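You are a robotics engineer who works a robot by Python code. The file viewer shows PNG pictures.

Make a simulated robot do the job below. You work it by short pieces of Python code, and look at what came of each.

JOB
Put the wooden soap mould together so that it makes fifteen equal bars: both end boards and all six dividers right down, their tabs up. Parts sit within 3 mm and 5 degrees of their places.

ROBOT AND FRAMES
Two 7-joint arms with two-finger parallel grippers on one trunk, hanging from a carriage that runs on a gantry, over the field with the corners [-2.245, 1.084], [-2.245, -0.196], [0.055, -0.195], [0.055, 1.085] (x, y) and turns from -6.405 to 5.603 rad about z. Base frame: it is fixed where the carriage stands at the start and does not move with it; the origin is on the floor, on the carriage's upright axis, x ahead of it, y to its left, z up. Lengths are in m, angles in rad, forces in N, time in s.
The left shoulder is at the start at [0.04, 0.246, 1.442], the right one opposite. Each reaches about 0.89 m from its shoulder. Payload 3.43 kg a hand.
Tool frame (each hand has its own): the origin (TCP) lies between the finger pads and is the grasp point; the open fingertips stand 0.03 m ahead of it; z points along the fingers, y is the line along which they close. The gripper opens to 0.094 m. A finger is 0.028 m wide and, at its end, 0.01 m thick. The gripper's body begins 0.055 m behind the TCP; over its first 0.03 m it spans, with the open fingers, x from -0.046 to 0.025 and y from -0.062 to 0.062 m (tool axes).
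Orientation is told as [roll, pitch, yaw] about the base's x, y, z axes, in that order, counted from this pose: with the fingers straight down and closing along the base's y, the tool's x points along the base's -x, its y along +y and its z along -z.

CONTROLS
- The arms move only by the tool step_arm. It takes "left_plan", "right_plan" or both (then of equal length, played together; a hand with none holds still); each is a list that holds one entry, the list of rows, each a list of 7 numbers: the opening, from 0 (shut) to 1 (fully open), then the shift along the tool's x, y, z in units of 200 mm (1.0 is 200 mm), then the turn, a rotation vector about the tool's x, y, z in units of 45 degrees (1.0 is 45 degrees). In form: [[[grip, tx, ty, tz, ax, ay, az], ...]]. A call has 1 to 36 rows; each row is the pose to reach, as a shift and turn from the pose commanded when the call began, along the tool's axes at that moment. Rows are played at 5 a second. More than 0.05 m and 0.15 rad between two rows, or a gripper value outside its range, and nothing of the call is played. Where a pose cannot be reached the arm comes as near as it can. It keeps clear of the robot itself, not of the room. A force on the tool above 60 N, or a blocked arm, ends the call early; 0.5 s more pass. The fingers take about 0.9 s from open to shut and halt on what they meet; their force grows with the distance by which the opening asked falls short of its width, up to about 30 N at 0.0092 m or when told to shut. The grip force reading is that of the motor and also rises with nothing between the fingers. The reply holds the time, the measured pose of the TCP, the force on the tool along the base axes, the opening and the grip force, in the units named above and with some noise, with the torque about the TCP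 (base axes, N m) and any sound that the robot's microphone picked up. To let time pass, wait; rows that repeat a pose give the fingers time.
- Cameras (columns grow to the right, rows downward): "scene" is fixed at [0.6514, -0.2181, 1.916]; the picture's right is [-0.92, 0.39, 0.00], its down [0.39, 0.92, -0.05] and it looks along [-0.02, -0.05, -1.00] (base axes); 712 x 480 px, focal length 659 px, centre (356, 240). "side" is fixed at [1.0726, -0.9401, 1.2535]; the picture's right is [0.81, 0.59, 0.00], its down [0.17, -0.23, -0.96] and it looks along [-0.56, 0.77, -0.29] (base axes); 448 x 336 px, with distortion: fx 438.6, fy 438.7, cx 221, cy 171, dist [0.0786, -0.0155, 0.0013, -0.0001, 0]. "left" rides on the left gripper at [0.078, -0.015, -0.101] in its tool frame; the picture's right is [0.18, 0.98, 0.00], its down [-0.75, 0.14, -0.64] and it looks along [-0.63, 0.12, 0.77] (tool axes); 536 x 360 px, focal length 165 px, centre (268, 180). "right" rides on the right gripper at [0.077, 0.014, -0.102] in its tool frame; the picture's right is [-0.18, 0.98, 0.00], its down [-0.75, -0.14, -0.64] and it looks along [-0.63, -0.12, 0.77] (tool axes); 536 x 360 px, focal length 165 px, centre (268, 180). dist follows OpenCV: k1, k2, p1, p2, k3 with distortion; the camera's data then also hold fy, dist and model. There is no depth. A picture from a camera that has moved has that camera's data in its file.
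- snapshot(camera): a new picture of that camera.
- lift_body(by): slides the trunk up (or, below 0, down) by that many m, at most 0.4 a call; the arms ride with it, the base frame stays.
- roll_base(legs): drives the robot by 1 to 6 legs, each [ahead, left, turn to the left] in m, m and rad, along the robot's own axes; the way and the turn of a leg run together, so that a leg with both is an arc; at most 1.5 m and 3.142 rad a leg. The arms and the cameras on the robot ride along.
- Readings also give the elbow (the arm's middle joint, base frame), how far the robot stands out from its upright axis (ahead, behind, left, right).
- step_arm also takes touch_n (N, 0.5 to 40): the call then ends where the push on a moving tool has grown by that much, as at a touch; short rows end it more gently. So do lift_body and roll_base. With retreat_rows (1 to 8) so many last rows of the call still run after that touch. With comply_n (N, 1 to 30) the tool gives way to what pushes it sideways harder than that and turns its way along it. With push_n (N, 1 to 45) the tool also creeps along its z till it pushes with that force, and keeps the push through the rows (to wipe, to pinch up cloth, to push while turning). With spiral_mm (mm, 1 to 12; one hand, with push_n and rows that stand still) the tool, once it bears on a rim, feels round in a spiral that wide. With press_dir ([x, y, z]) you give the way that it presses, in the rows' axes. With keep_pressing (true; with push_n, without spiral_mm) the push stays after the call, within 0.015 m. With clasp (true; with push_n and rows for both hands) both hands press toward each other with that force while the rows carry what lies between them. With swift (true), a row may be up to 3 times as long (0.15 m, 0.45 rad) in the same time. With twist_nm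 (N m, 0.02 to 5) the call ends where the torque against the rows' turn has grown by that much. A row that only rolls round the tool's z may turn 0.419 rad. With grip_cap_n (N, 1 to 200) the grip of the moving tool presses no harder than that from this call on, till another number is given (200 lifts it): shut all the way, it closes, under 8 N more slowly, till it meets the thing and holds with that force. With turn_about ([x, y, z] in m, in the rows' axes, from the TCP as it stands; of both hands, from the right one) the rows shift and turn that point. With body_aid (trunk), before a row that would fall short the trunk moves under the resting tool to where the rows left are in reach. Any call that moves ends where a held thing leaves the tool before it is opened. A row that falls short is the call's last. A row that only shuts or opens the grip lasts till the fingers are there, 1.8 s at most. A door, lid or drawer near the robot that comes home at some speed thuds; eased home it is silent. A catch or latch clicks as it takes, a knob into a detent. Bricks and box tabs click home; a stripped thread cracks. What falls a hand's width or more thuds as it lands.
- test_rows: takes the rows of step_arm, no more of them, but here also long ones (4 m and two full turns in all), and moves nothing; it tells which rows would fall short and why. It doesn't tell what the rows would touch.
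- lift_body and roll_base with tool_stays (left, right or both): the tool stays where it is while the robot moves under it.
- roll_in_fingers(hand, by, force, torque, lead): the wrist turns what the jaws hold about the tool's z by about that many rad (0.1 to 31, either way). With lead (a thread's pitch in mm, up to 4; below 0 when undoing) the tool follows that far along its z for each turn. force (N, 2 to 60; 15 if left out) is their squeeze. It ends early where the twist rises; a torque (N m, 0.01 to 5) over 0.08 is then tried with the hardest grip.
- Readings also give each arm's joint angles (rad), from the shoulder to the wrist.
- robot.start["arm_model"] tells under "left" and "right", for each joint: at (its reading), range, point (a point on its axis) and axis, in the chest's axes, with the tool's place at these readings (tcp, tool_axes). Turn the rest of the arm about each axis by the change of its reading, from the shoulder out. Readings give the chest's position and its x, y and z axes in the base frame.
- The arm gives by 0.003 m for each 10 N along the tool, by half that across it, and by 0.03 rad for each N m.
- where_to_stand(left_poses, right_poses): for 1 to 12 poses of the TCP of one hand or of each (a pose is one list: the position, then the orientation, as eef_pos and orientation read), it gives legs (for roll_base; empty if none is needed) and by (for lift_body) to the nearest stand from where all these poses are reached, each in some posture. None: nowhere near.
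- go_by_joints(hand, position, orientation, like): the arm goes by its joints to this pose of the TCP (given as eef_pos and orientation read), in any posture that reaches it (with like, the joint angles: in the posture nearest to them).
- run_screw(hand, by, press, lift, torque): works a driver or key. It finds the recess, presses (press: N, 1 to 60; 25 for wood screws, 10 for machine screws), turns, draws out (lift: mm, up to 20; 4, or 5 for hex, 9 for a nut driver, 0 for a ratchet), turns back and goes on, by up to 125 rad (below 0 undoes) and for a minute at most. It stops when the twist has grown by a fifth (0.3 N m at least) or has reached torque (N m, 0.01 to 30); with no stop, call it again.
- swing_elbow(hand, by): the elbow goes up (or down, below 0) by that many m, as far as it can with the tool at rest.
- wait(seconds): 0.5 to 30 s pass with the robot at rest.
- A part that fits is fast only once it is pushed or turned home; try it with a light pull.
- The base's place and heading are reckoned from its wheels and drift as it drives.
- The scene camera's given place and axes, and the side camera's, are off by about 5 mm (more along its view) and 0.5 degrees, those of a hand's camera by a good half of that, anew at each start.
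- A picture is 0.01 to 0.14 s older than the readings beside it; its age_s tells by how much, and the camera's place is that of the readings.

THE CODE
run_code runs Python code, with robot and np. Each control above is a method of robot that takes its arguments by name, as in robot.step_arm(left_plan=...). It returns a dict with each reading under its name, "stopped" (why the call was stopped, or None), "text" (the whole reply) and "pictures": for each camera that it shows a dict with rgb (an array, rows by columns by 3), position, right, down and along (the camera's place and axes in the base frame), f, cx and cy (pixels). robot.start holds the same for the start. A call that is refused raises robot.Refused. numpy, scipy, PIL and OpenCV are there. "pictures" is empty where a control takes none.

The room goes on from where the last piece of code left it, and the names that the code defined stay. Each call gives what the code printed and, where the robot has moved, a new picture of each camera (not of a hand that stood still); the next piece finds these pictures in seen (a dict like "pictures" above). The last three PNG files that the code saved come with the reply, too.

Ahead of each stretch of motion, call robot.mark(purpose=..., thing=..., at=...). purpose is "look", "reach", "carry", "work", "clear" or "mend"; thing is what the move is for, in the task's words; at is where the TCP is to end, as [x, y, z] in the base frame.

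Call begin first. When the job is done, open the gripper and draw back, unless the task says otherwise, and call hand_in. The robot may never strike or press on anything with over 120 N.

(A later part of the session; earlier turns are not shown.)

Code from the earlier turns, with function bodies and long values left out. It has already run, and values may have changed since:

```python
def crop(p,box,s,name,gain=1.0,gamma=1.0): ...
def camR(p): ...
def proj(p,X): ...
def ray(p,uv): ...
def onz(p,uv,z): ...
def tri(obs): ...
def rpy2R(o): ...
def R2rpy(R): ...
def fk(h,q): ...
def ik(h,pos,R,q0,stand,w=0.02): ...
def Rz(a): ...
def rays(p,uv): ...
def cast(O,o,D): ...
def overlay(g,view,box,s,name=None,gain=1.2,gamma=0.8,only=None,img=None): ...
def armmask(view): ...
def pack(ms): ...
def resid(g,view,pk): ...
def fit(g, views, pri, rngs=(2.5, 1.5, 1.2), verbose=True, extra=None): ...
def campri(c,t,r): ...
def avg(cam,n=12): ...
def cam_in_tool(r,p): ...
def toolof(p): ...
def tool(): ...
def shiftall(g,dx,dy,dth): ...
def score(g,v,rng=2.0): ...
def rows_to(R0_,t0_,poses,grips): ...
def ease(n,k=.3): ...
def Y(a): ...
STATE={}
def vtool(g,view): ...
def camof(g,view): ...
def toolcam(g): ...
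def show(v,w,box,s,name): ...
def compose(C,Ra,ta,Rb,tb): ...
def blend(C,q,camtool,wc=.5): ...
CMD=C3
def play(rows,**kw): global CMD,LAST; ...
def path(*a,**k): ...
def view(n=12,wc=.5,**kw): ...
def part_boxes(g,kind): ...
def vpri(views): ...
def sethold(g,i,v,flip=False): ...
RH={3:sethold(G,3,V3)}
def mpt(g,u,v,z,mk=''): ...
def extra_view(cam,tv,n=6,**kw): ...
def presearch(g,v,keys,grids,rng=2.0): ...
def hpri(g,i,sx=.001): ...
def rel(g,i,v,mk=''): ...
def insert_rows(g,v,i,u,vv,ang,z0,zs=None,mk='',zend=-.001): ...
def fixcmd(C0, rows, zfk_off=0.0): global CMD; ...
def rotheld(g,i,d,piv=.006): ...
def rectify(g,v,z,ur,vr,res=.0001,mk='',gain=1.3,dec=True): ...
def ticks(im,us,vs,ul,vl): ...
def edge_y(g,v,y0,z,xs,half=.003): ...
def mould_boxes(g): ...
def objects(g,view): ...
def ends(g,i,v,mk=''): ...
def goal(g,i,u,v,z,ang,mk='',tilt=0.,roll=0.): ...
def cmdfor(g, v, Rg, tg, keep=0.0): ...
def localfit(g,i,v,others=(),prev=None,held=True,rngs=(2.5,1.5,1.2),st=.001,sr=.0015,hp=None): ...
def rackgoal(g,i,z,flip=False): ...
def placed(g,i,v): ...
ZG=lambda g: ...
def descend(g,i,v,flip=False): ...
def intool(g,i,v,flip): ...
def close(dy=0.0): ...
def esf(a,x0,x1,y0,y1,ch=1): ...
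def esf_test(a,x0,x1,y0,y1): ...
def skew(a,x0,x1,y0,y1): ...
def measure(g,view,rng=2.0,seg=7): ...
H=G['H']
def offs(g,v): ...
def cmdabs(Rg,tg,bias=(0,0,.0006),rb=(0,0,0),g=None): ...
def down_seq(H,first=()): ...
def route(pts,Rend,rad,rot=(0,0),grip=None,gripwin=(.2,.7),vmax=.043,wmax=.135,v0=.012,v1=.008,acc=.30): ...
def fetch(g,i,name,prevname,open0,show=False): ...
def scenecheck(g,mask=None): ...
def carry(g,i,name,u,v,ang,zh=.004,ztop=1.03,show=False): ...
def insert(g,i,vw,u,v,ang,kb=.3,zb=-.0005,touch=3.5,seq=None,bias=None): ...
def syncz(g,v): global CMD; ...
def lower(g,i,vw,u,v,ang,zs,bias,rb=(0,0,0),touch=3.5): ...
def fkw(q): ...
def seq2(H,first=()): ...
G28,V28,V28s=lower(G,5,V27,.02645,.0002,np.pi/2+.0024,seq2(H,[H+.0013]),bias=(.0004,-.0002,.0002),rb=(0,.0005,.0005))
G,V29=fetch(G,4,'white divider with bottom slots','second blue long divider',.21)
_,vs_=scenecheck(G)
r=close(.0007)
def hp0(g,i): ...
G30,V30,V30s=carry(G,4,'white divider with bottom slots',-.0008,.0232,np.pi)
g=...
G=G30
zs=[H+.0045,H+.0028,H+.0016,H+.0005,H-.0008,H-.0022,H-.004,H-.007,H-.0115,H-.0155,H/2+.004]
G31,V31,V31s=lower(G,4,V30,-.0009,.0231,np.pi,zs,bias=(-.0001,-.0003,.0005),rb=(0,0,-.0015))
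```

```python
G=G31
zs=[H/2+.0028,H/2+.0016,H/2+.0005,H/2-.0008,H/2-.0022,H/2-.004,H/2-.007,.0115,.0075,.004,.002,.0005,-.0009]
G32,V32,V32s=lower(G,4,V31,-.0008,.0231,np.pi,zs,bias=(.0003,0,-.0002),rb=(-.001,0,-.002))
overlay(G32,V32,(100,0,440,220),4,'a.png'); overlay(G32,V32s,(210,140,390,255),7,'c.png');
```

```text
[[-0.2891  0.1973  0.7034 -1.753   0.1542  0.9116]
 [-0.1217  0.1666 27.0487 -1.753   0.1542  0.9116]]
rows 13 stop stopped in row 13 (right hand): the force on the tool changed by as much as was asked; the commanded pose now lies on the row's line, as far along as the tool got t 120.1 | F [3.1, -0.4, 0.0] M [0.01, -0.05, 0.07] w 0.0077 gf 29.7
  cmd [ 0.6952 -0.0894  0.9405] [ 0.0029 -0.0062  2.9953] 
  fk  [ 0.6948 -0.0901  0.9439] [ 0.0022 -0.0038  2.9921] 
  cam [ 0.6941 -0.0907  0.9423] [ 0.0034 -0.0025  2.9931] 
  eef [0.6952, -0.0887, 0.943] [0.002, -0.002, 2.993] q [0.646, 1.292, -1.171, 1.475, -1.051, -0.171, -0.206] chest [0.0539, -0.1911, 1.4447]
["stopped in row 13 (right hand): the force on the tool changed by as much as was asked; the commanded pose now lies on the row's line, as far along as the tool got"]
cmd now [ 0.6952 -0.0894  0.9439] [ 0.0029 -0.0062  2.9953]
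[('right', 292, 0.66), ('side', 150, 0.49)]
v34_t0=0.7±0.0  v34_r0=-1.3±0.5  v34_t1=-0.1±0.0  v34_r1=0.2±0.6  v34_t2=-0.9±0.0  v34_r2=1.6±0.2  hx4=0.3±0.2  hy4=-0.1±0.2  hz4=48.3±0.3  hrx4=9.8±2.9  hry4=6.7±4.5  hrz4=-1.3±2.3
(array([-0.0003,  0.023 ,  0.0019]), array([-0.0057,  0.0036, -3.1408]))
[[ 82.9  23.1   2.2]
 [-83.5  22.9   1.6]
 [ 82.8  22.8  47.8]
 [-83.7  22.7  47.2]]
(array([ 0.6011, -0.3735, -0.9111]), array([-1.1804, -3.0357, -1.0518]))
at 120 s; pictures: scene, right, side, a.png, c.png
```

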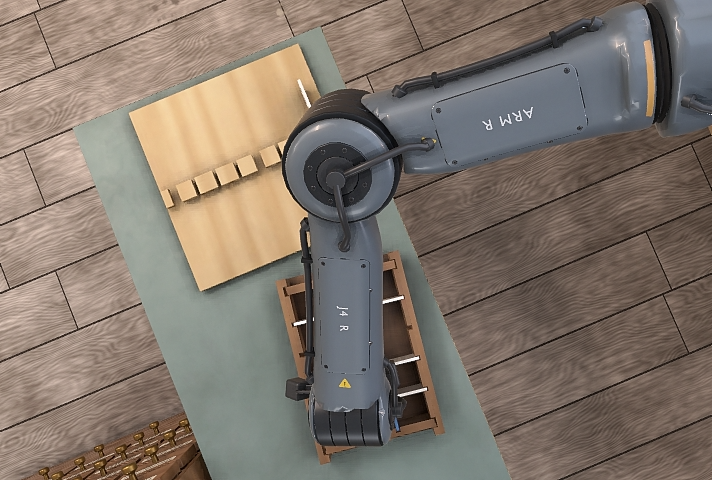

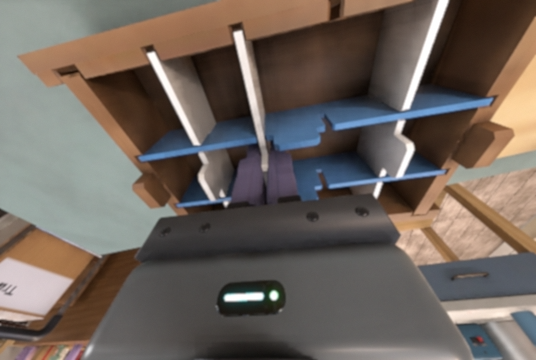

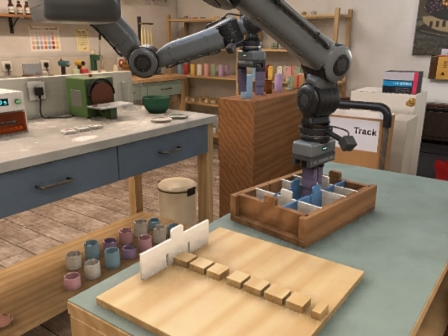

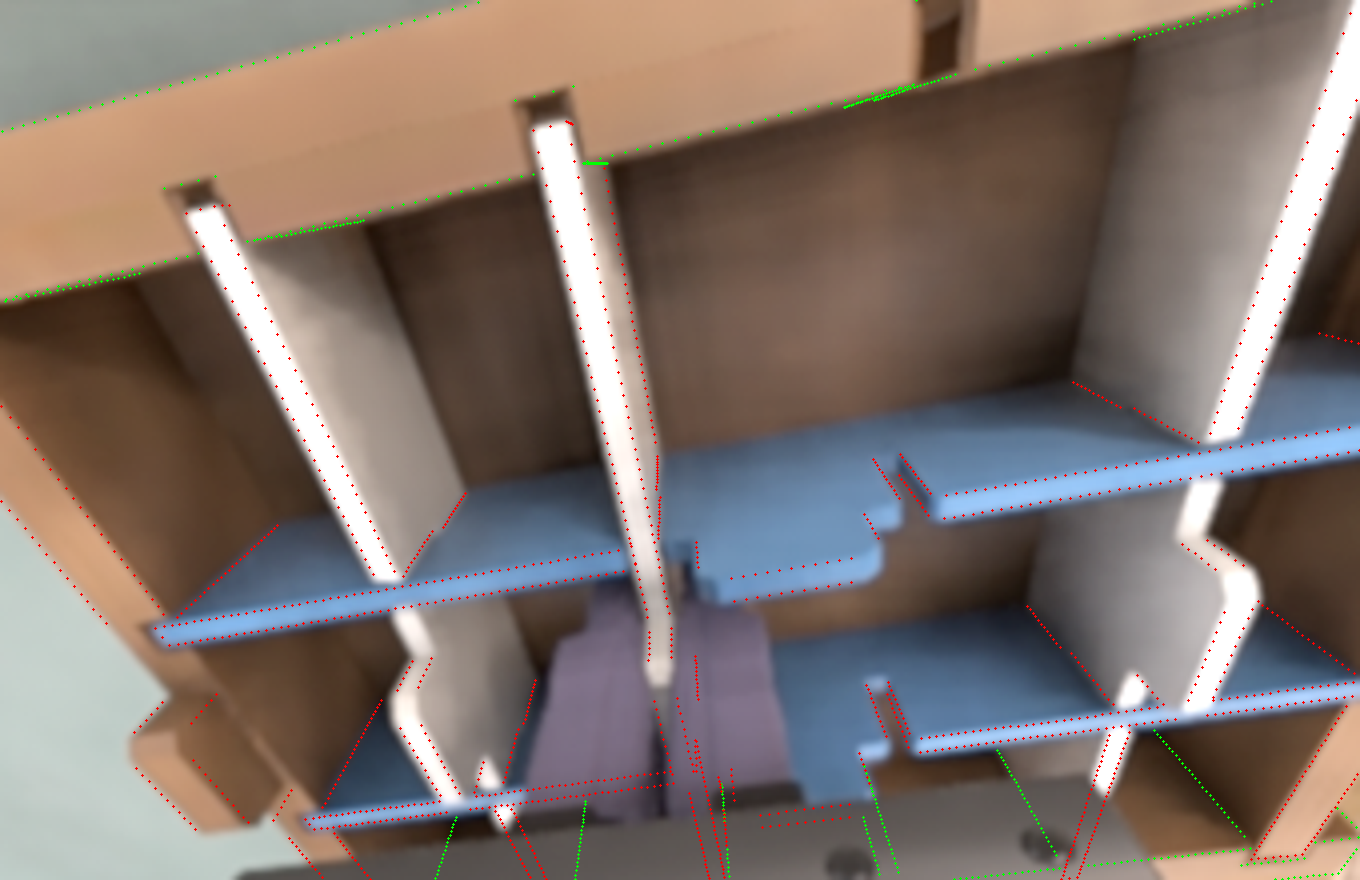

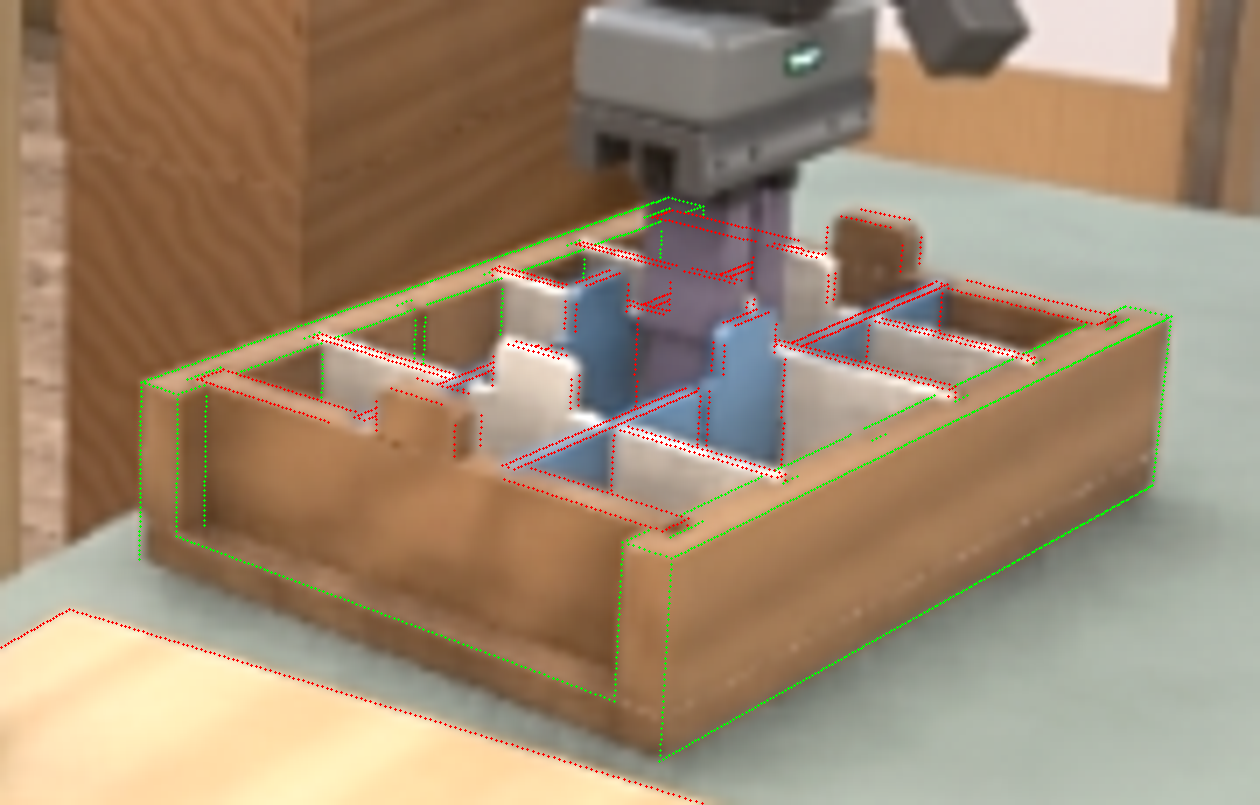

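```python
G=G32; syncz(G,V32); R,t=CMD; Rm=Rz(G['ma'])
rows=rows_to(R,t,[(R,t+Rm@[.0005,0,-.0012]),(R,t+Rm@[.0005,0,-.0024])],[0,0])
C0=CMD; r=play(rows,touch_n=6)
V33=view(Rh=RH[4]); V33s=extra_view('side',V33); G33=localfit(G,4,V33,[V33s],V32); print(offs(G33,V33), vtool(G33,V33)[1], vtool(G,V32)[1])
```

```text
rows 2 stop stopped in row 2 (right hand): the force on the tool changed by as much as was asked; the commanded pose now lies on the row's line, as far along as the tool got t 121.2 | F [3.2, -0.9, -1.0] M [0.02, 0.0, 0.0] w 0.0077 gf 30.2
  cmd [ 0.6957 -0.0895  0.9408] [ 0.0029 -0.0062  2.9953] 
  fk  [ 0.6954 -0.0897  0.9444] [ 0.0016 -0.0018  2.9919] 
  cam [ 0.6941 -0.0905  0.9423] [ 0.0036 -0.0022  2.9932] 
  eef [0.6952, -0.0885, 0.9431] [0.002, 0.0, 2.993] q [0.646, 1.292, -1.169, 1.475, -1.052, -0.173, -0.206] chest [0.0539, -0.1911, 1.4447]
["stopped in row 2 (right hand): the force on the tool changed by as much as was asked; the commanded pose now lies on the row's line, as far along as the tool got"]
[('right', 281, 0.69), ('side', 149, 0.46)]
v35_t0=0.2±0.0  v35_r0=-1.9±0.5  v35_t1=-0.0±0.0  v35_r1=0.7±0.6  v35_t2=0.4±0.0  v35_r2=1.9±0.2  hx4=0.3±0.2  hy4=-0.1±0.2  hz4=48.2±0.3  hrx4=11.1±3.0  hry4=7.5±4.5  hrz4=-0.9±2.3
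(array([-0.0002,  0.0232,  0.002 ]), array([-0.0065,  0.0051, -3.1409]))
[[ 83.   23.3   2.4]
 [-83.5  23.2   1.5]
 [ 82.8  23.   48. ]
 [-83.7  22.9  47.1]]
(array([ 0.0901, -0.1652,  2.2071]), array([-1.6816, -3.7503, -0.8459])) [ 0.6957 -0.0896  0.943 ] [ 0.6957 -0.0898  0.943 ]
at 121 s; pictures: scene, side
```

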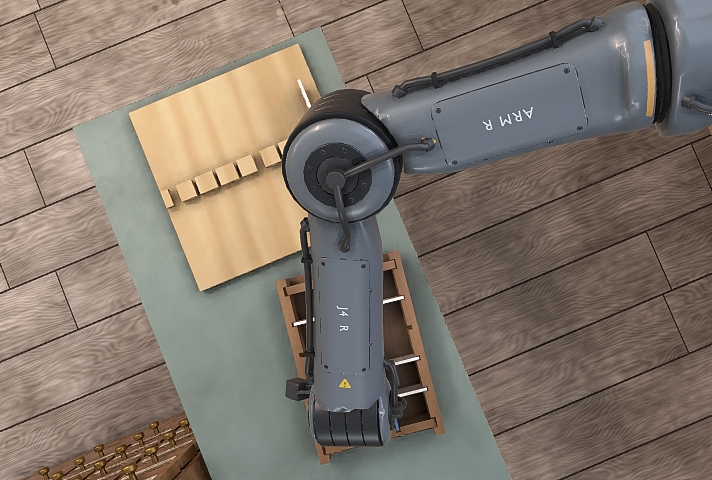

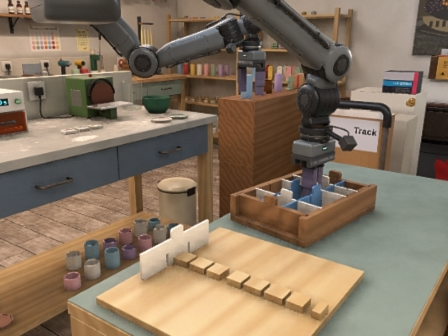

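```python
G=G33; placed(G,4,V33); syncz(G,V33)
G,V34=fetch(G,0,'last white divider with bottom slots','white divider with bottom slots',.21)
_,vs_=scenecheck(G); overlay(G,vs_,(265,240,455,475),5,'b.png');
sv=dict(p=avg('side',6),cam='side',state=dict(STATE)); g,_=fit(G,[sv],{f'pz{i}':(0,.003) for i in(3,7,2,6,1,5,4)},rngs=(2,1.2))
overlay(G,sv,(210,140,390,255),7,'c.png');
```

```text
every row is in reach
rows 1 stop None t 121.9 | F [0.2, -0.5, -0.6] M [-0.02, -0.02, 0.03] w 0.0198 gf 0.0
  cmd [ 0.6957 -0.0895  0.9432] [ 0.0029 -0.0062  2.9953] 
  fk  [ 0.6953 -0.091   0.9447] [ 0.0025 -0.0013  2.9925] 
  cam [ 0.6952 -0.0913  0.9426] [ 0.0031 -0.0029  2.9918] 
  eef [0.6943, -0.0889, 0.9422] [0.002, -0.002, 2.993] q [0.644, 1.295, -1.169, 1.478, -1.051, -0.173, -0.206] chest [0.0536, -0.191, 1.4448]
rows 22 stop None t 126.6 | F [0.6, 0.9, 0.4] M [0.02, 0.01, 0.03] w 0.0198 gf 0.1
  cmd [ 0.6187 -0.4467  0.9398] [ 0.     -0.      1.5705] 
  fk  [ 0.6185 -0.4478  0.9393] [ 0.0032 -0.0034  1.5701] 
  cam [ 0.6165 -0.446   0.9396] [ 0.0024 -0.0045  1.5714] 
  eef [0.6172, -0.4448, 0.9395] [0.003, -0.003, 1.571] q [0.593, 1.843, -2.096, 1.78, -0.082, 0.021, 0.993] chest [0.0538, -0.1899, 1.4438]
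[('right', 61, 0.44)]
v36_t0=0.2±0.1  v36_r0=0.5±1.2  v36_t1=0.4±0.1  v36_r1=0.3±0.8  v36_t2=0.1±0.2  v36_r2=-0.5±1.1
part in tool [ 0.0001 -0.      0.0498] [ 0.0031  0.0044 -0.001 ]
(array([ 0.1298, -0.146 , -0.2036]), array([ 3.886 ,  3.7571, -0.2097]))
[('scene', 223, 0.17)]
mx=692.8±0.1  my=-112.8±0.1  ma=-147.1±0.9  pu3=-0.7±0.3  pv3=119.3±0.2  pa3=3142.0±2.6  pu7=-0.8±0.4  pv7=-119.1±0.2  pa7=1.7±2.1  pu2=-0.2±2.0  pv2=69.3±0.2  pa2=3138.5±2.5  pu6=-0.3±2.0  pv6=-68.7±0.2  pa6=3139.1±3.2  pu1=-27.8±0.1  pv1=0.4±2.0  pa1=1572.5±1.6  pu5=26.3±0.2  pv5=-0.1±2.0  pa5=1569.1±2.1  pu4=-0.2±2.0  pv4=22.8±0.2  pa4=-3141.2±2.5
mould moved [np.float64(0.06), np.float64(-0.02), np.float64(-0.13)]
[('side', 172, 0.51)]
pz3=0.7±0.6  pz7=-0.3±0.5  pz2=0.9±0.8  pz6=-0.3±0.7  pz1=0.2±1.4  pz5=-0.0±1.7  pz4=-0.6±0.7
at 127 s; pictures: scene, right, side, a.png, b.png, c.png
```

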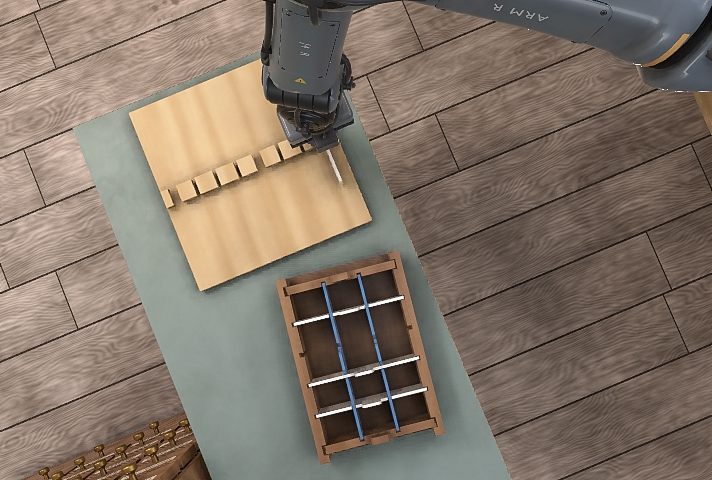

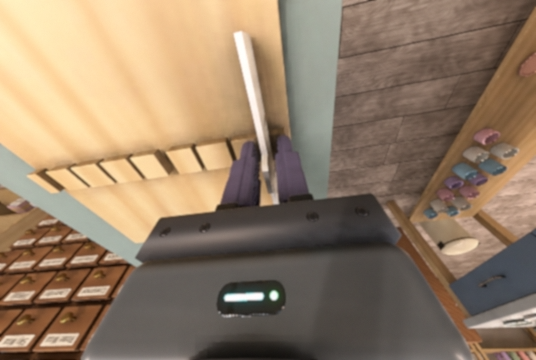

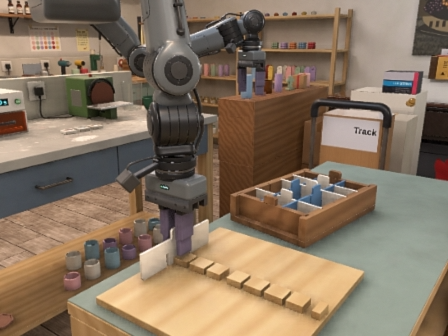

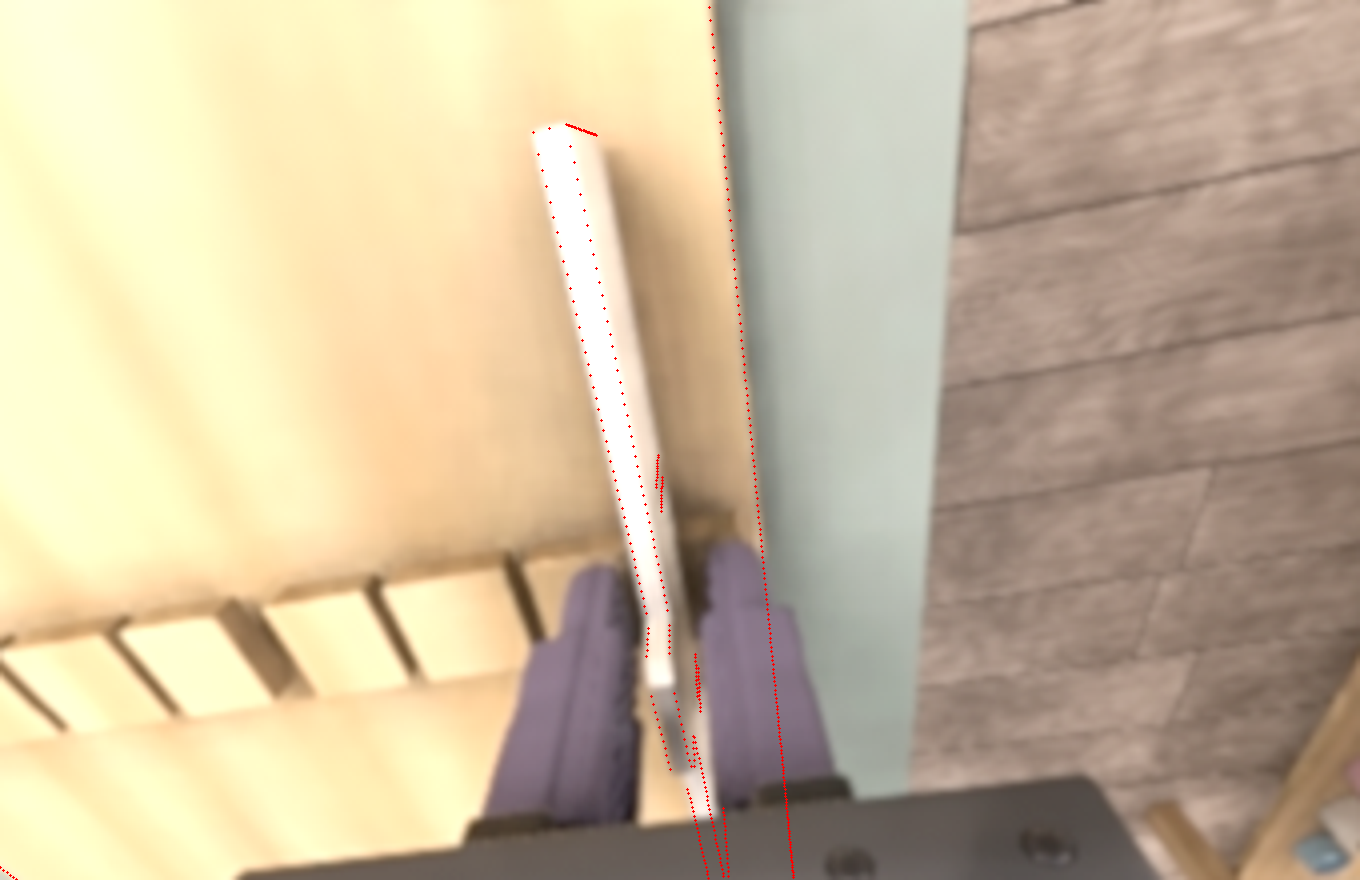

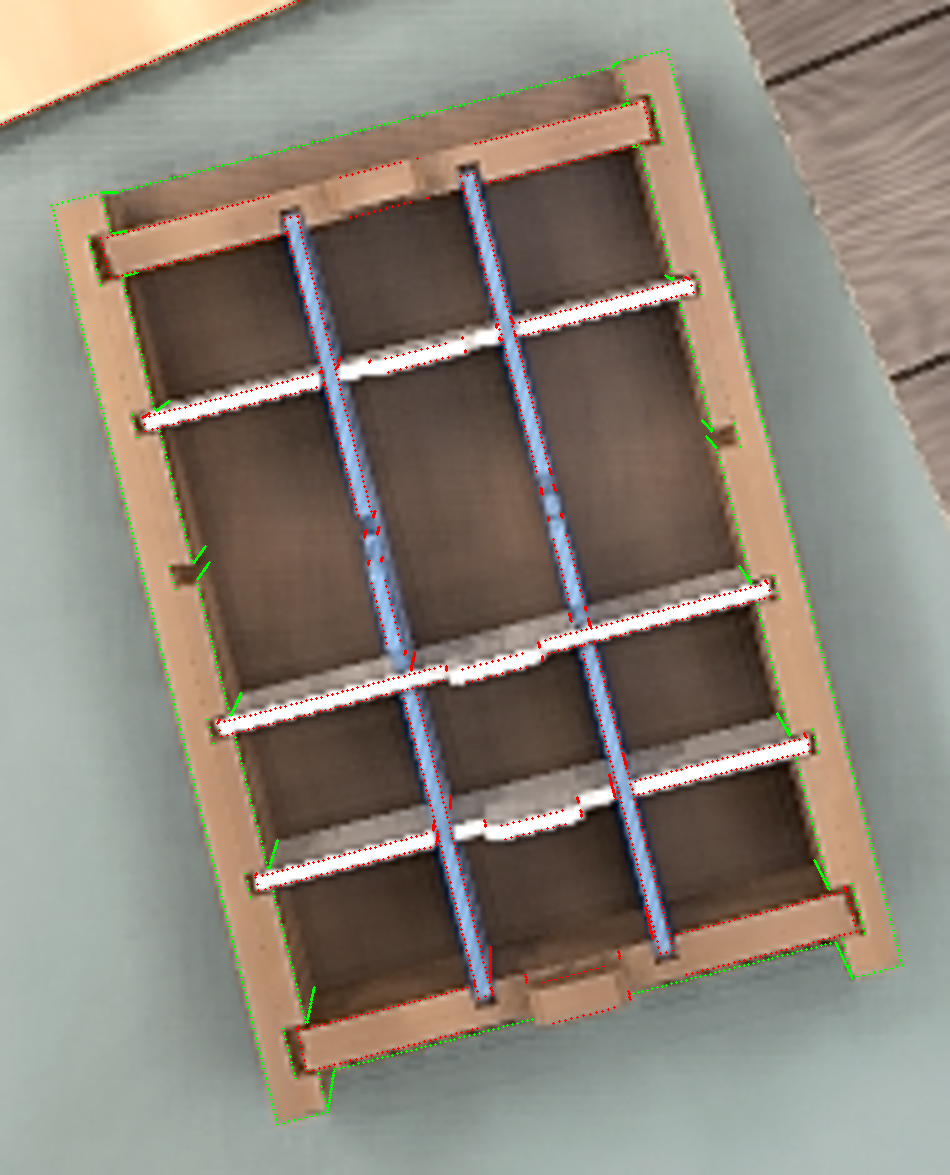

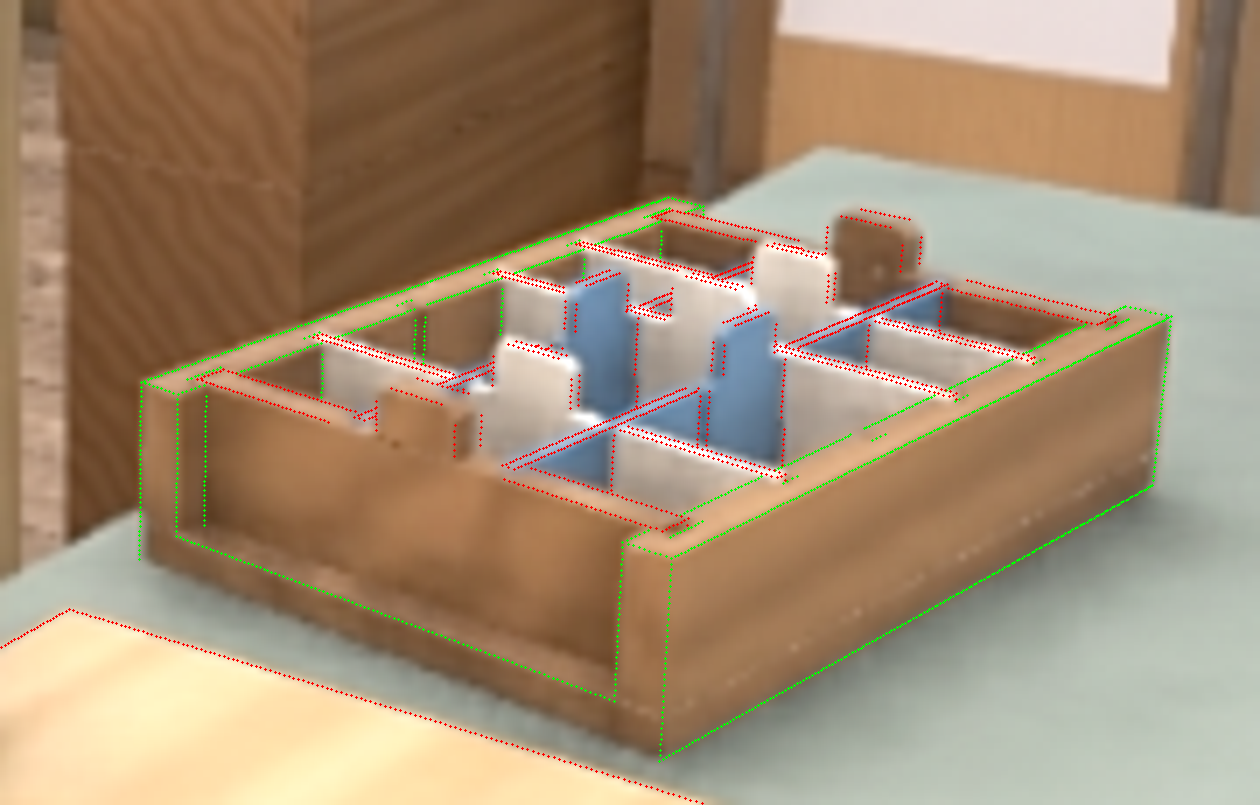

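```python
RH[0]=sethold(G,0,V34); G['pv4']=.0229
r=close(); assert 0.002<r['right_gripper_width']<0.009 and r['right_finger_force']>15
def hp0(g,i): return {f'hx{i}':(None,.001),f'hy{i}':(0,.0005),f'hz{i}':(None,.0002),f'hrx{i}':(0,.012),f'hry{i}':(None,.004),f'hrz{i}':(0,.004)}
G35,V35,V35s=carry(G,0,'last white divider with bottom slots',-.0004,-.023,np.pi)
g,_=fit(G35,[V35,V35s],{**{k:(None,s[1]) for k,s in campri('v'+V35['id'],.001,.0015).items()},**{k:(None,.001) for k in('pv1','pu1','pv5','pu5','pv6','pv2','pv4','pu4')}},rngs=(1.5,1.2)); print(rel(g,0,V35))
overlay(G35,V35,(100,0,440,220),4,'a.png'); overlay(G35,V35s,(210,140,390,255),7,'c.png');
```

```text
part in tool [ 0.0001 -0.      0.0498] [ 0.0031  0.0044 -0.001 ]
rows 1 stop None t 127.6 | F [0.6, -0.3, 0.0] M [-0.03, 0.02, -0.01] w 0.008 gf 30.1
  cmd [ 0.6187 -0.4467  0.9398] [ 0.     -0.      1.5705] 
  fk  [ 0.6188 -0.4473  0.9393] [ 0.0021 -0.0051  1.5702] 
  cam [ 0.6157 -0.4462  0.9403] [ 0.0042 -0.0058  1.569 ] 
  eef [0.6171, -0.4468, 0.9396] [0.003, -0.003, 1.571] q [0.593, 1.843, -2.096, 1.78, -0.08, 0.021, 0.993] chest [0.0538, -0.1899, 1.4438]
every row is in reach
rows 21 stop None t 132.1 | F [-0.6, -0.3, -0.5] M [0.0, -0.02, 0.03] w 0.0079 gf 30.0
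  cmd [ 0.6891 -0.1355  0.9916] [ 0.     -0.0044  2.9947] 
  fk  [ 0.6878 -0.137   0.9902] [ 0.0051 -0.0033  2.9958] 
  cam [ 0.6864 -0.1365  0.9901] [ 0.0042 -0.0032  2.9944] 
  eef [0.6886, -0.1351, 0.9896] [0.003, -0.005, 2.995] q [0.51, 1.489, -1.056, 1.688, -1.042, -0.129, -0.154] chest [0.0547, -0.1895, 1.445]
[('right', 341, 0.52), ('side', 147, 0.48)]
v37_t0=-0.1±0.1  v37_r0=1.6±0.4  v37_t1=-0.0±0.1  v37_r1=2.0±0.7  v37_t2=-0.3±0.0  v37_r2=0.5±0.2  hx0=-0.6±0.1  hy0=0.1±0.1  hz0=49.7±0.2  hrx0=-0.6±1.9  hry0=4.1±3.1  hrz0=0.4±2.1
(array([-0.0017, -0.0241,  0.0481]), array([ 0.004 , -0.0014, -3.1409]))
[[ 81.5 -24.1  48. ]
 [-84.9 -24.2  48.2]
 [ 81.6 -23.9  93.5]
 [-84.9 -24.   93.8]]
(array([-0.6263, -0.8356, -0.9914]), array([-3.3745,  1.1228,  1.0093]))
[('right', 340, 0.55), ('side', 148, 0.48)]
v37_t0=-0.1±0.1  v37_t1=-0.3±0.1  v37_t2=-0.3±0.0  v37_r0=3.0±0.6  v37_r1=3.2±0.7  v37_r2=0.4±0.2  pv1=0.5±1.0  pu1=-27.9±1.0  pv5=-0.2±0.4  pu5=26.2±0.1  pv6=-68.9±0.1  pv2=69.0±0.1  pv4=22.7±0.1  pu4=-0.3±0.2
(array([-0.0017, -0.0243,  0.0481]), array([ 0.0027, -0.0028, -3.1411]))
at 132 s; pictures: scene, right, side, a.png, c.png
```

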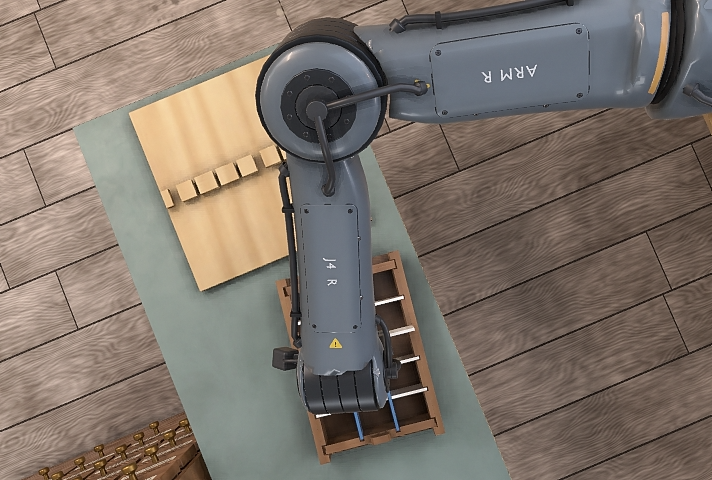

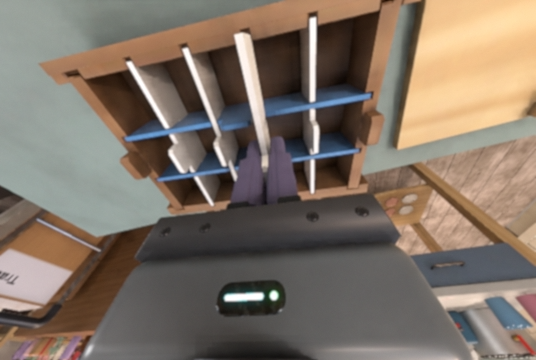

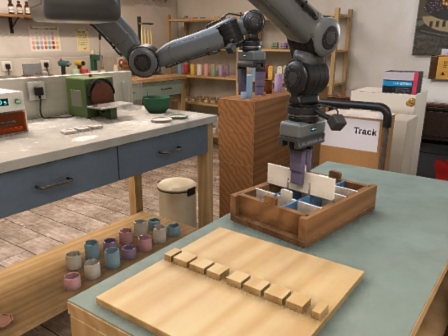

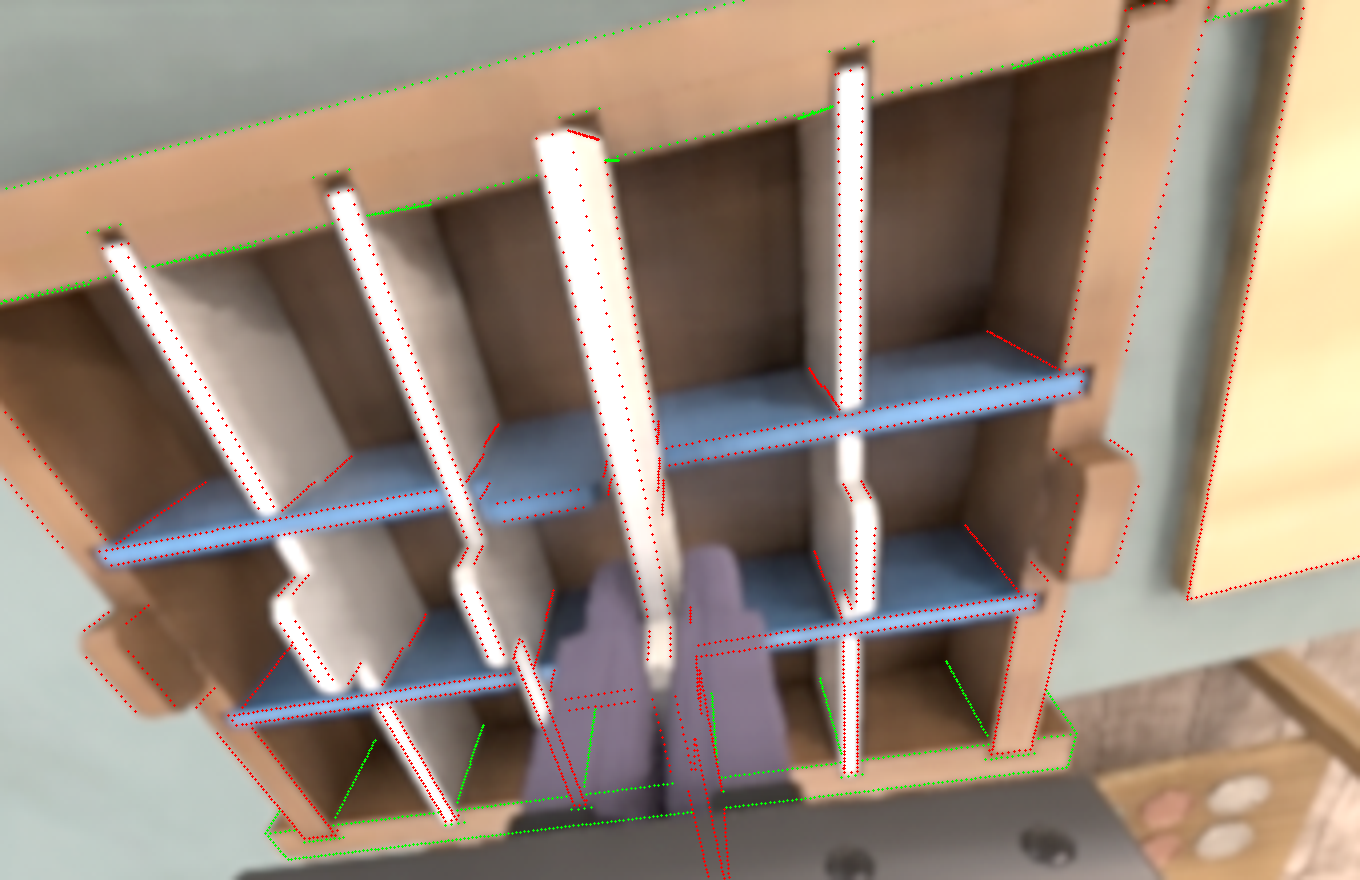

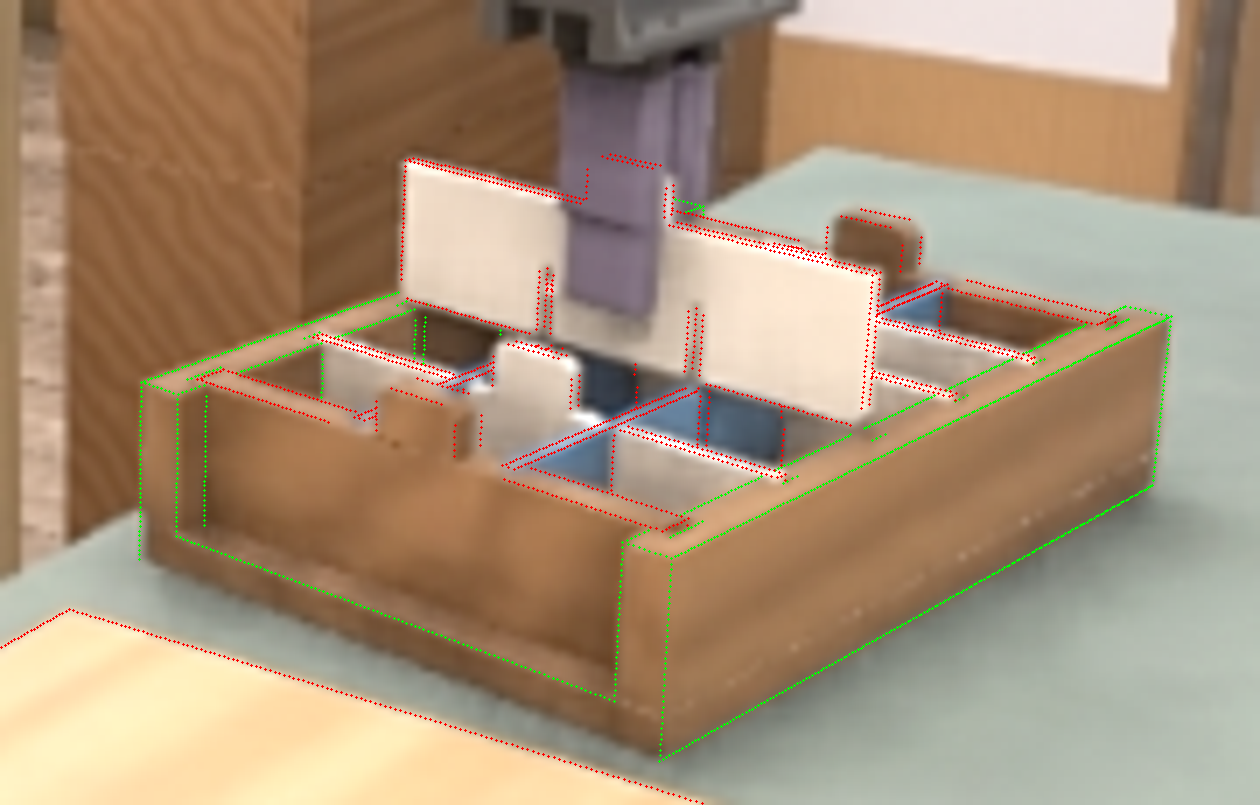

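```python
G=G35
G36,V36,V36s=lower(G,0,V35,-.0005,-.023,np.pi,[H+.0026,H+.002,H+.0015],bias=(0,-.0004,-.0005))
```

```text
[[ 0.5064 -0.5038  0.6713  0.59    0.3217 -0.3647]
 [ 0.5113 -0.5038  1.7713  0.59    0.3217 -0.3647]]
rows 3 stop None t 133.0 | F [0.0, -0.2, 0.2] M [0.01, -0.03, 0.02] w 0.0079 gf 30.1
  cmd [ 0.6897 -0.1351  0.9898] [-0.0006 -0.0041  2.995 ] 
  fk  [ 0.6901 -0.1365  0.9886] [ 0.0039 -0.0019  2.9956] 
  cam [ 0.6893 -0.1369  0.9876] [ 0.0047 -0.0036  2.9951] 
  eef [0.6897, -0.1352, 0.9872] [0.003, -0.005, 2.995] q [0.51, 1.484, -1.056, 1.677, -1.04, -0.129, -0.161] chest [0.0547, -0.1895, 1.445]
[('right', 346, 0.65), ('side', 148, 0.49)]
v38_t0=0.2±0.0  v38_r0=1.7±0.4  v38_t1=-0.1±0.1  v38_r1=2.7±0.7  v38_t2=-0.7±0.0  v38_r2=0.1±0.2  hx0=-0.6±0.2  hy0=0.2±0.1  hz0=49.5±0.2  hrx0=-0.3±1.9  hry0=3.3±3.7  hrz0=-0.3±2.0
(array([-0.0002, -0.0236,  0.0462]), array([ 0.0033, -0.0024, -3.1405]))
[[ 83.1 -23.5  46. ]
 [-83.4 -23.7  46.4]
 [ 83.2 -23.4  91.5]
 [-83.3 -23.6  91.9]]
(array([ 0.49  , -0.8012, -1.3146]), array([-3.6303,  1.5876,  0.4702]))
at 133 s; pictures: scene, side
```

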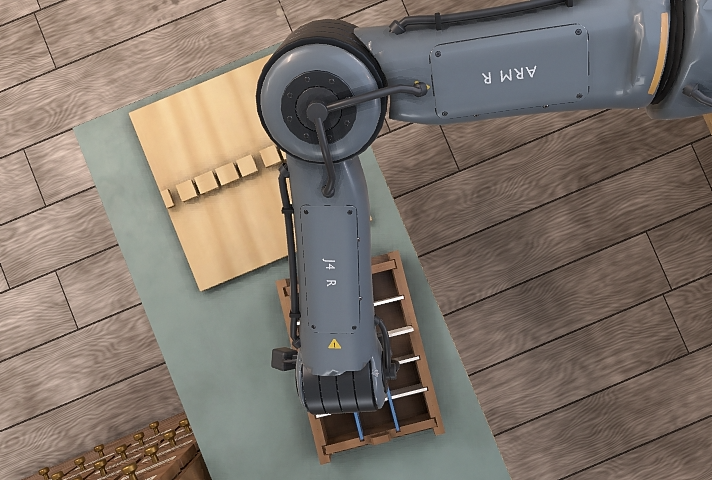

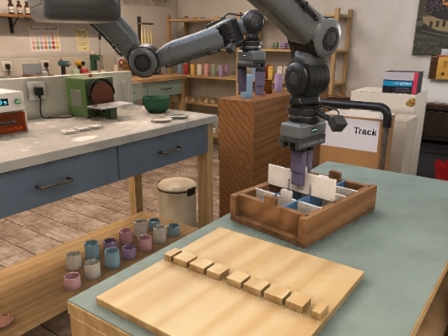

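```python
G=G36
G37,V37,V37s=lower(G,0,V36,-.0003,-.0229,np.pi,seq2(H,[H+.001]),bias=(.0004,-.0008,-.0011))
overlay(G37,V37,(100,0,440,220),4,'a.png'); overlay(G37,V37s,(210,140,390,255),7,'c.png');
```

```text
[[-0.1626 -0.5665  0.0766 -0.3097  0.8075  0.6263]
 [ 0.0296 -0.5386 47.2679 -0.3097  0.8075  0.6263]]
rows 21 stop stopped in row 21 (right hand): the force on the tool changed by as much as was asked; the commanded pose now lies on the row's line, as far along as the tool got t 138.0 | F [0.7, -0.7, 0.2] M [0.01, 0.03, 0.02] w 0.0079 gf 29.9
  cmd [ 0.6896 -0.1345  0.9425] [-0.0003 -0.0033  2.9944] 
  fk  [ 0.6891 -0.1364  0.9425] [ 0.0062 -0.005   2.9948] 
  cam [ 0.6888 -0.1357  0.9422] [ 0.0039 -0.0033  2.995 ] 
  eef [0.6882, -0.1331, 0.943] [0.003, -0.005, 2.995] q [0.469, 1.395, -1.084, 1.569, -0.969, -0.152, -0.215] chest [0.0548, -0.1895, 1.445]
["stopped in row 21 (right hand): the force on the tool changed by as much as was asked; the commanded pose now lies on the row's line, as far along as the tool got"]
cmd now [ 0.6896 -0.1345  0.9425] [-0.0003 -0.0033  2.9944]
[('right', 307, 0.55), ('side', 151, 0.6)]
v39_t0=0.4±0.0  v39_r0=0.1±0.4  v39_t1=0.4±0.0  v39_r1=-0.4±0.7  v39_t2=0.7±0.0  v39_r2=1.1±0.3  hx0=-0.6±0.2  hy0=-0.0±0.2  hz0=49.6±0.3  hrx0=5.7±3.0  hry0=3.4±4.2  hrz0=-1.0±2.3
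(array([-0.0004, -0.0227,  0.0008]), array([-0.0008, -0.0004, -3.1392]))
[[ 82.8 -22.5   0.8]
 [-83.7 -22.9   0.8]
 [ 82.8 -22.5  46.4]
 [-83.6 -22.9  46.4]]
(array([ 0.2644, -0.5406,  0.682 ]), array([-5.2052,  0.5078,  1.5874]))
at 138 s; pictures: scene, right, side, a.png, c.png
```

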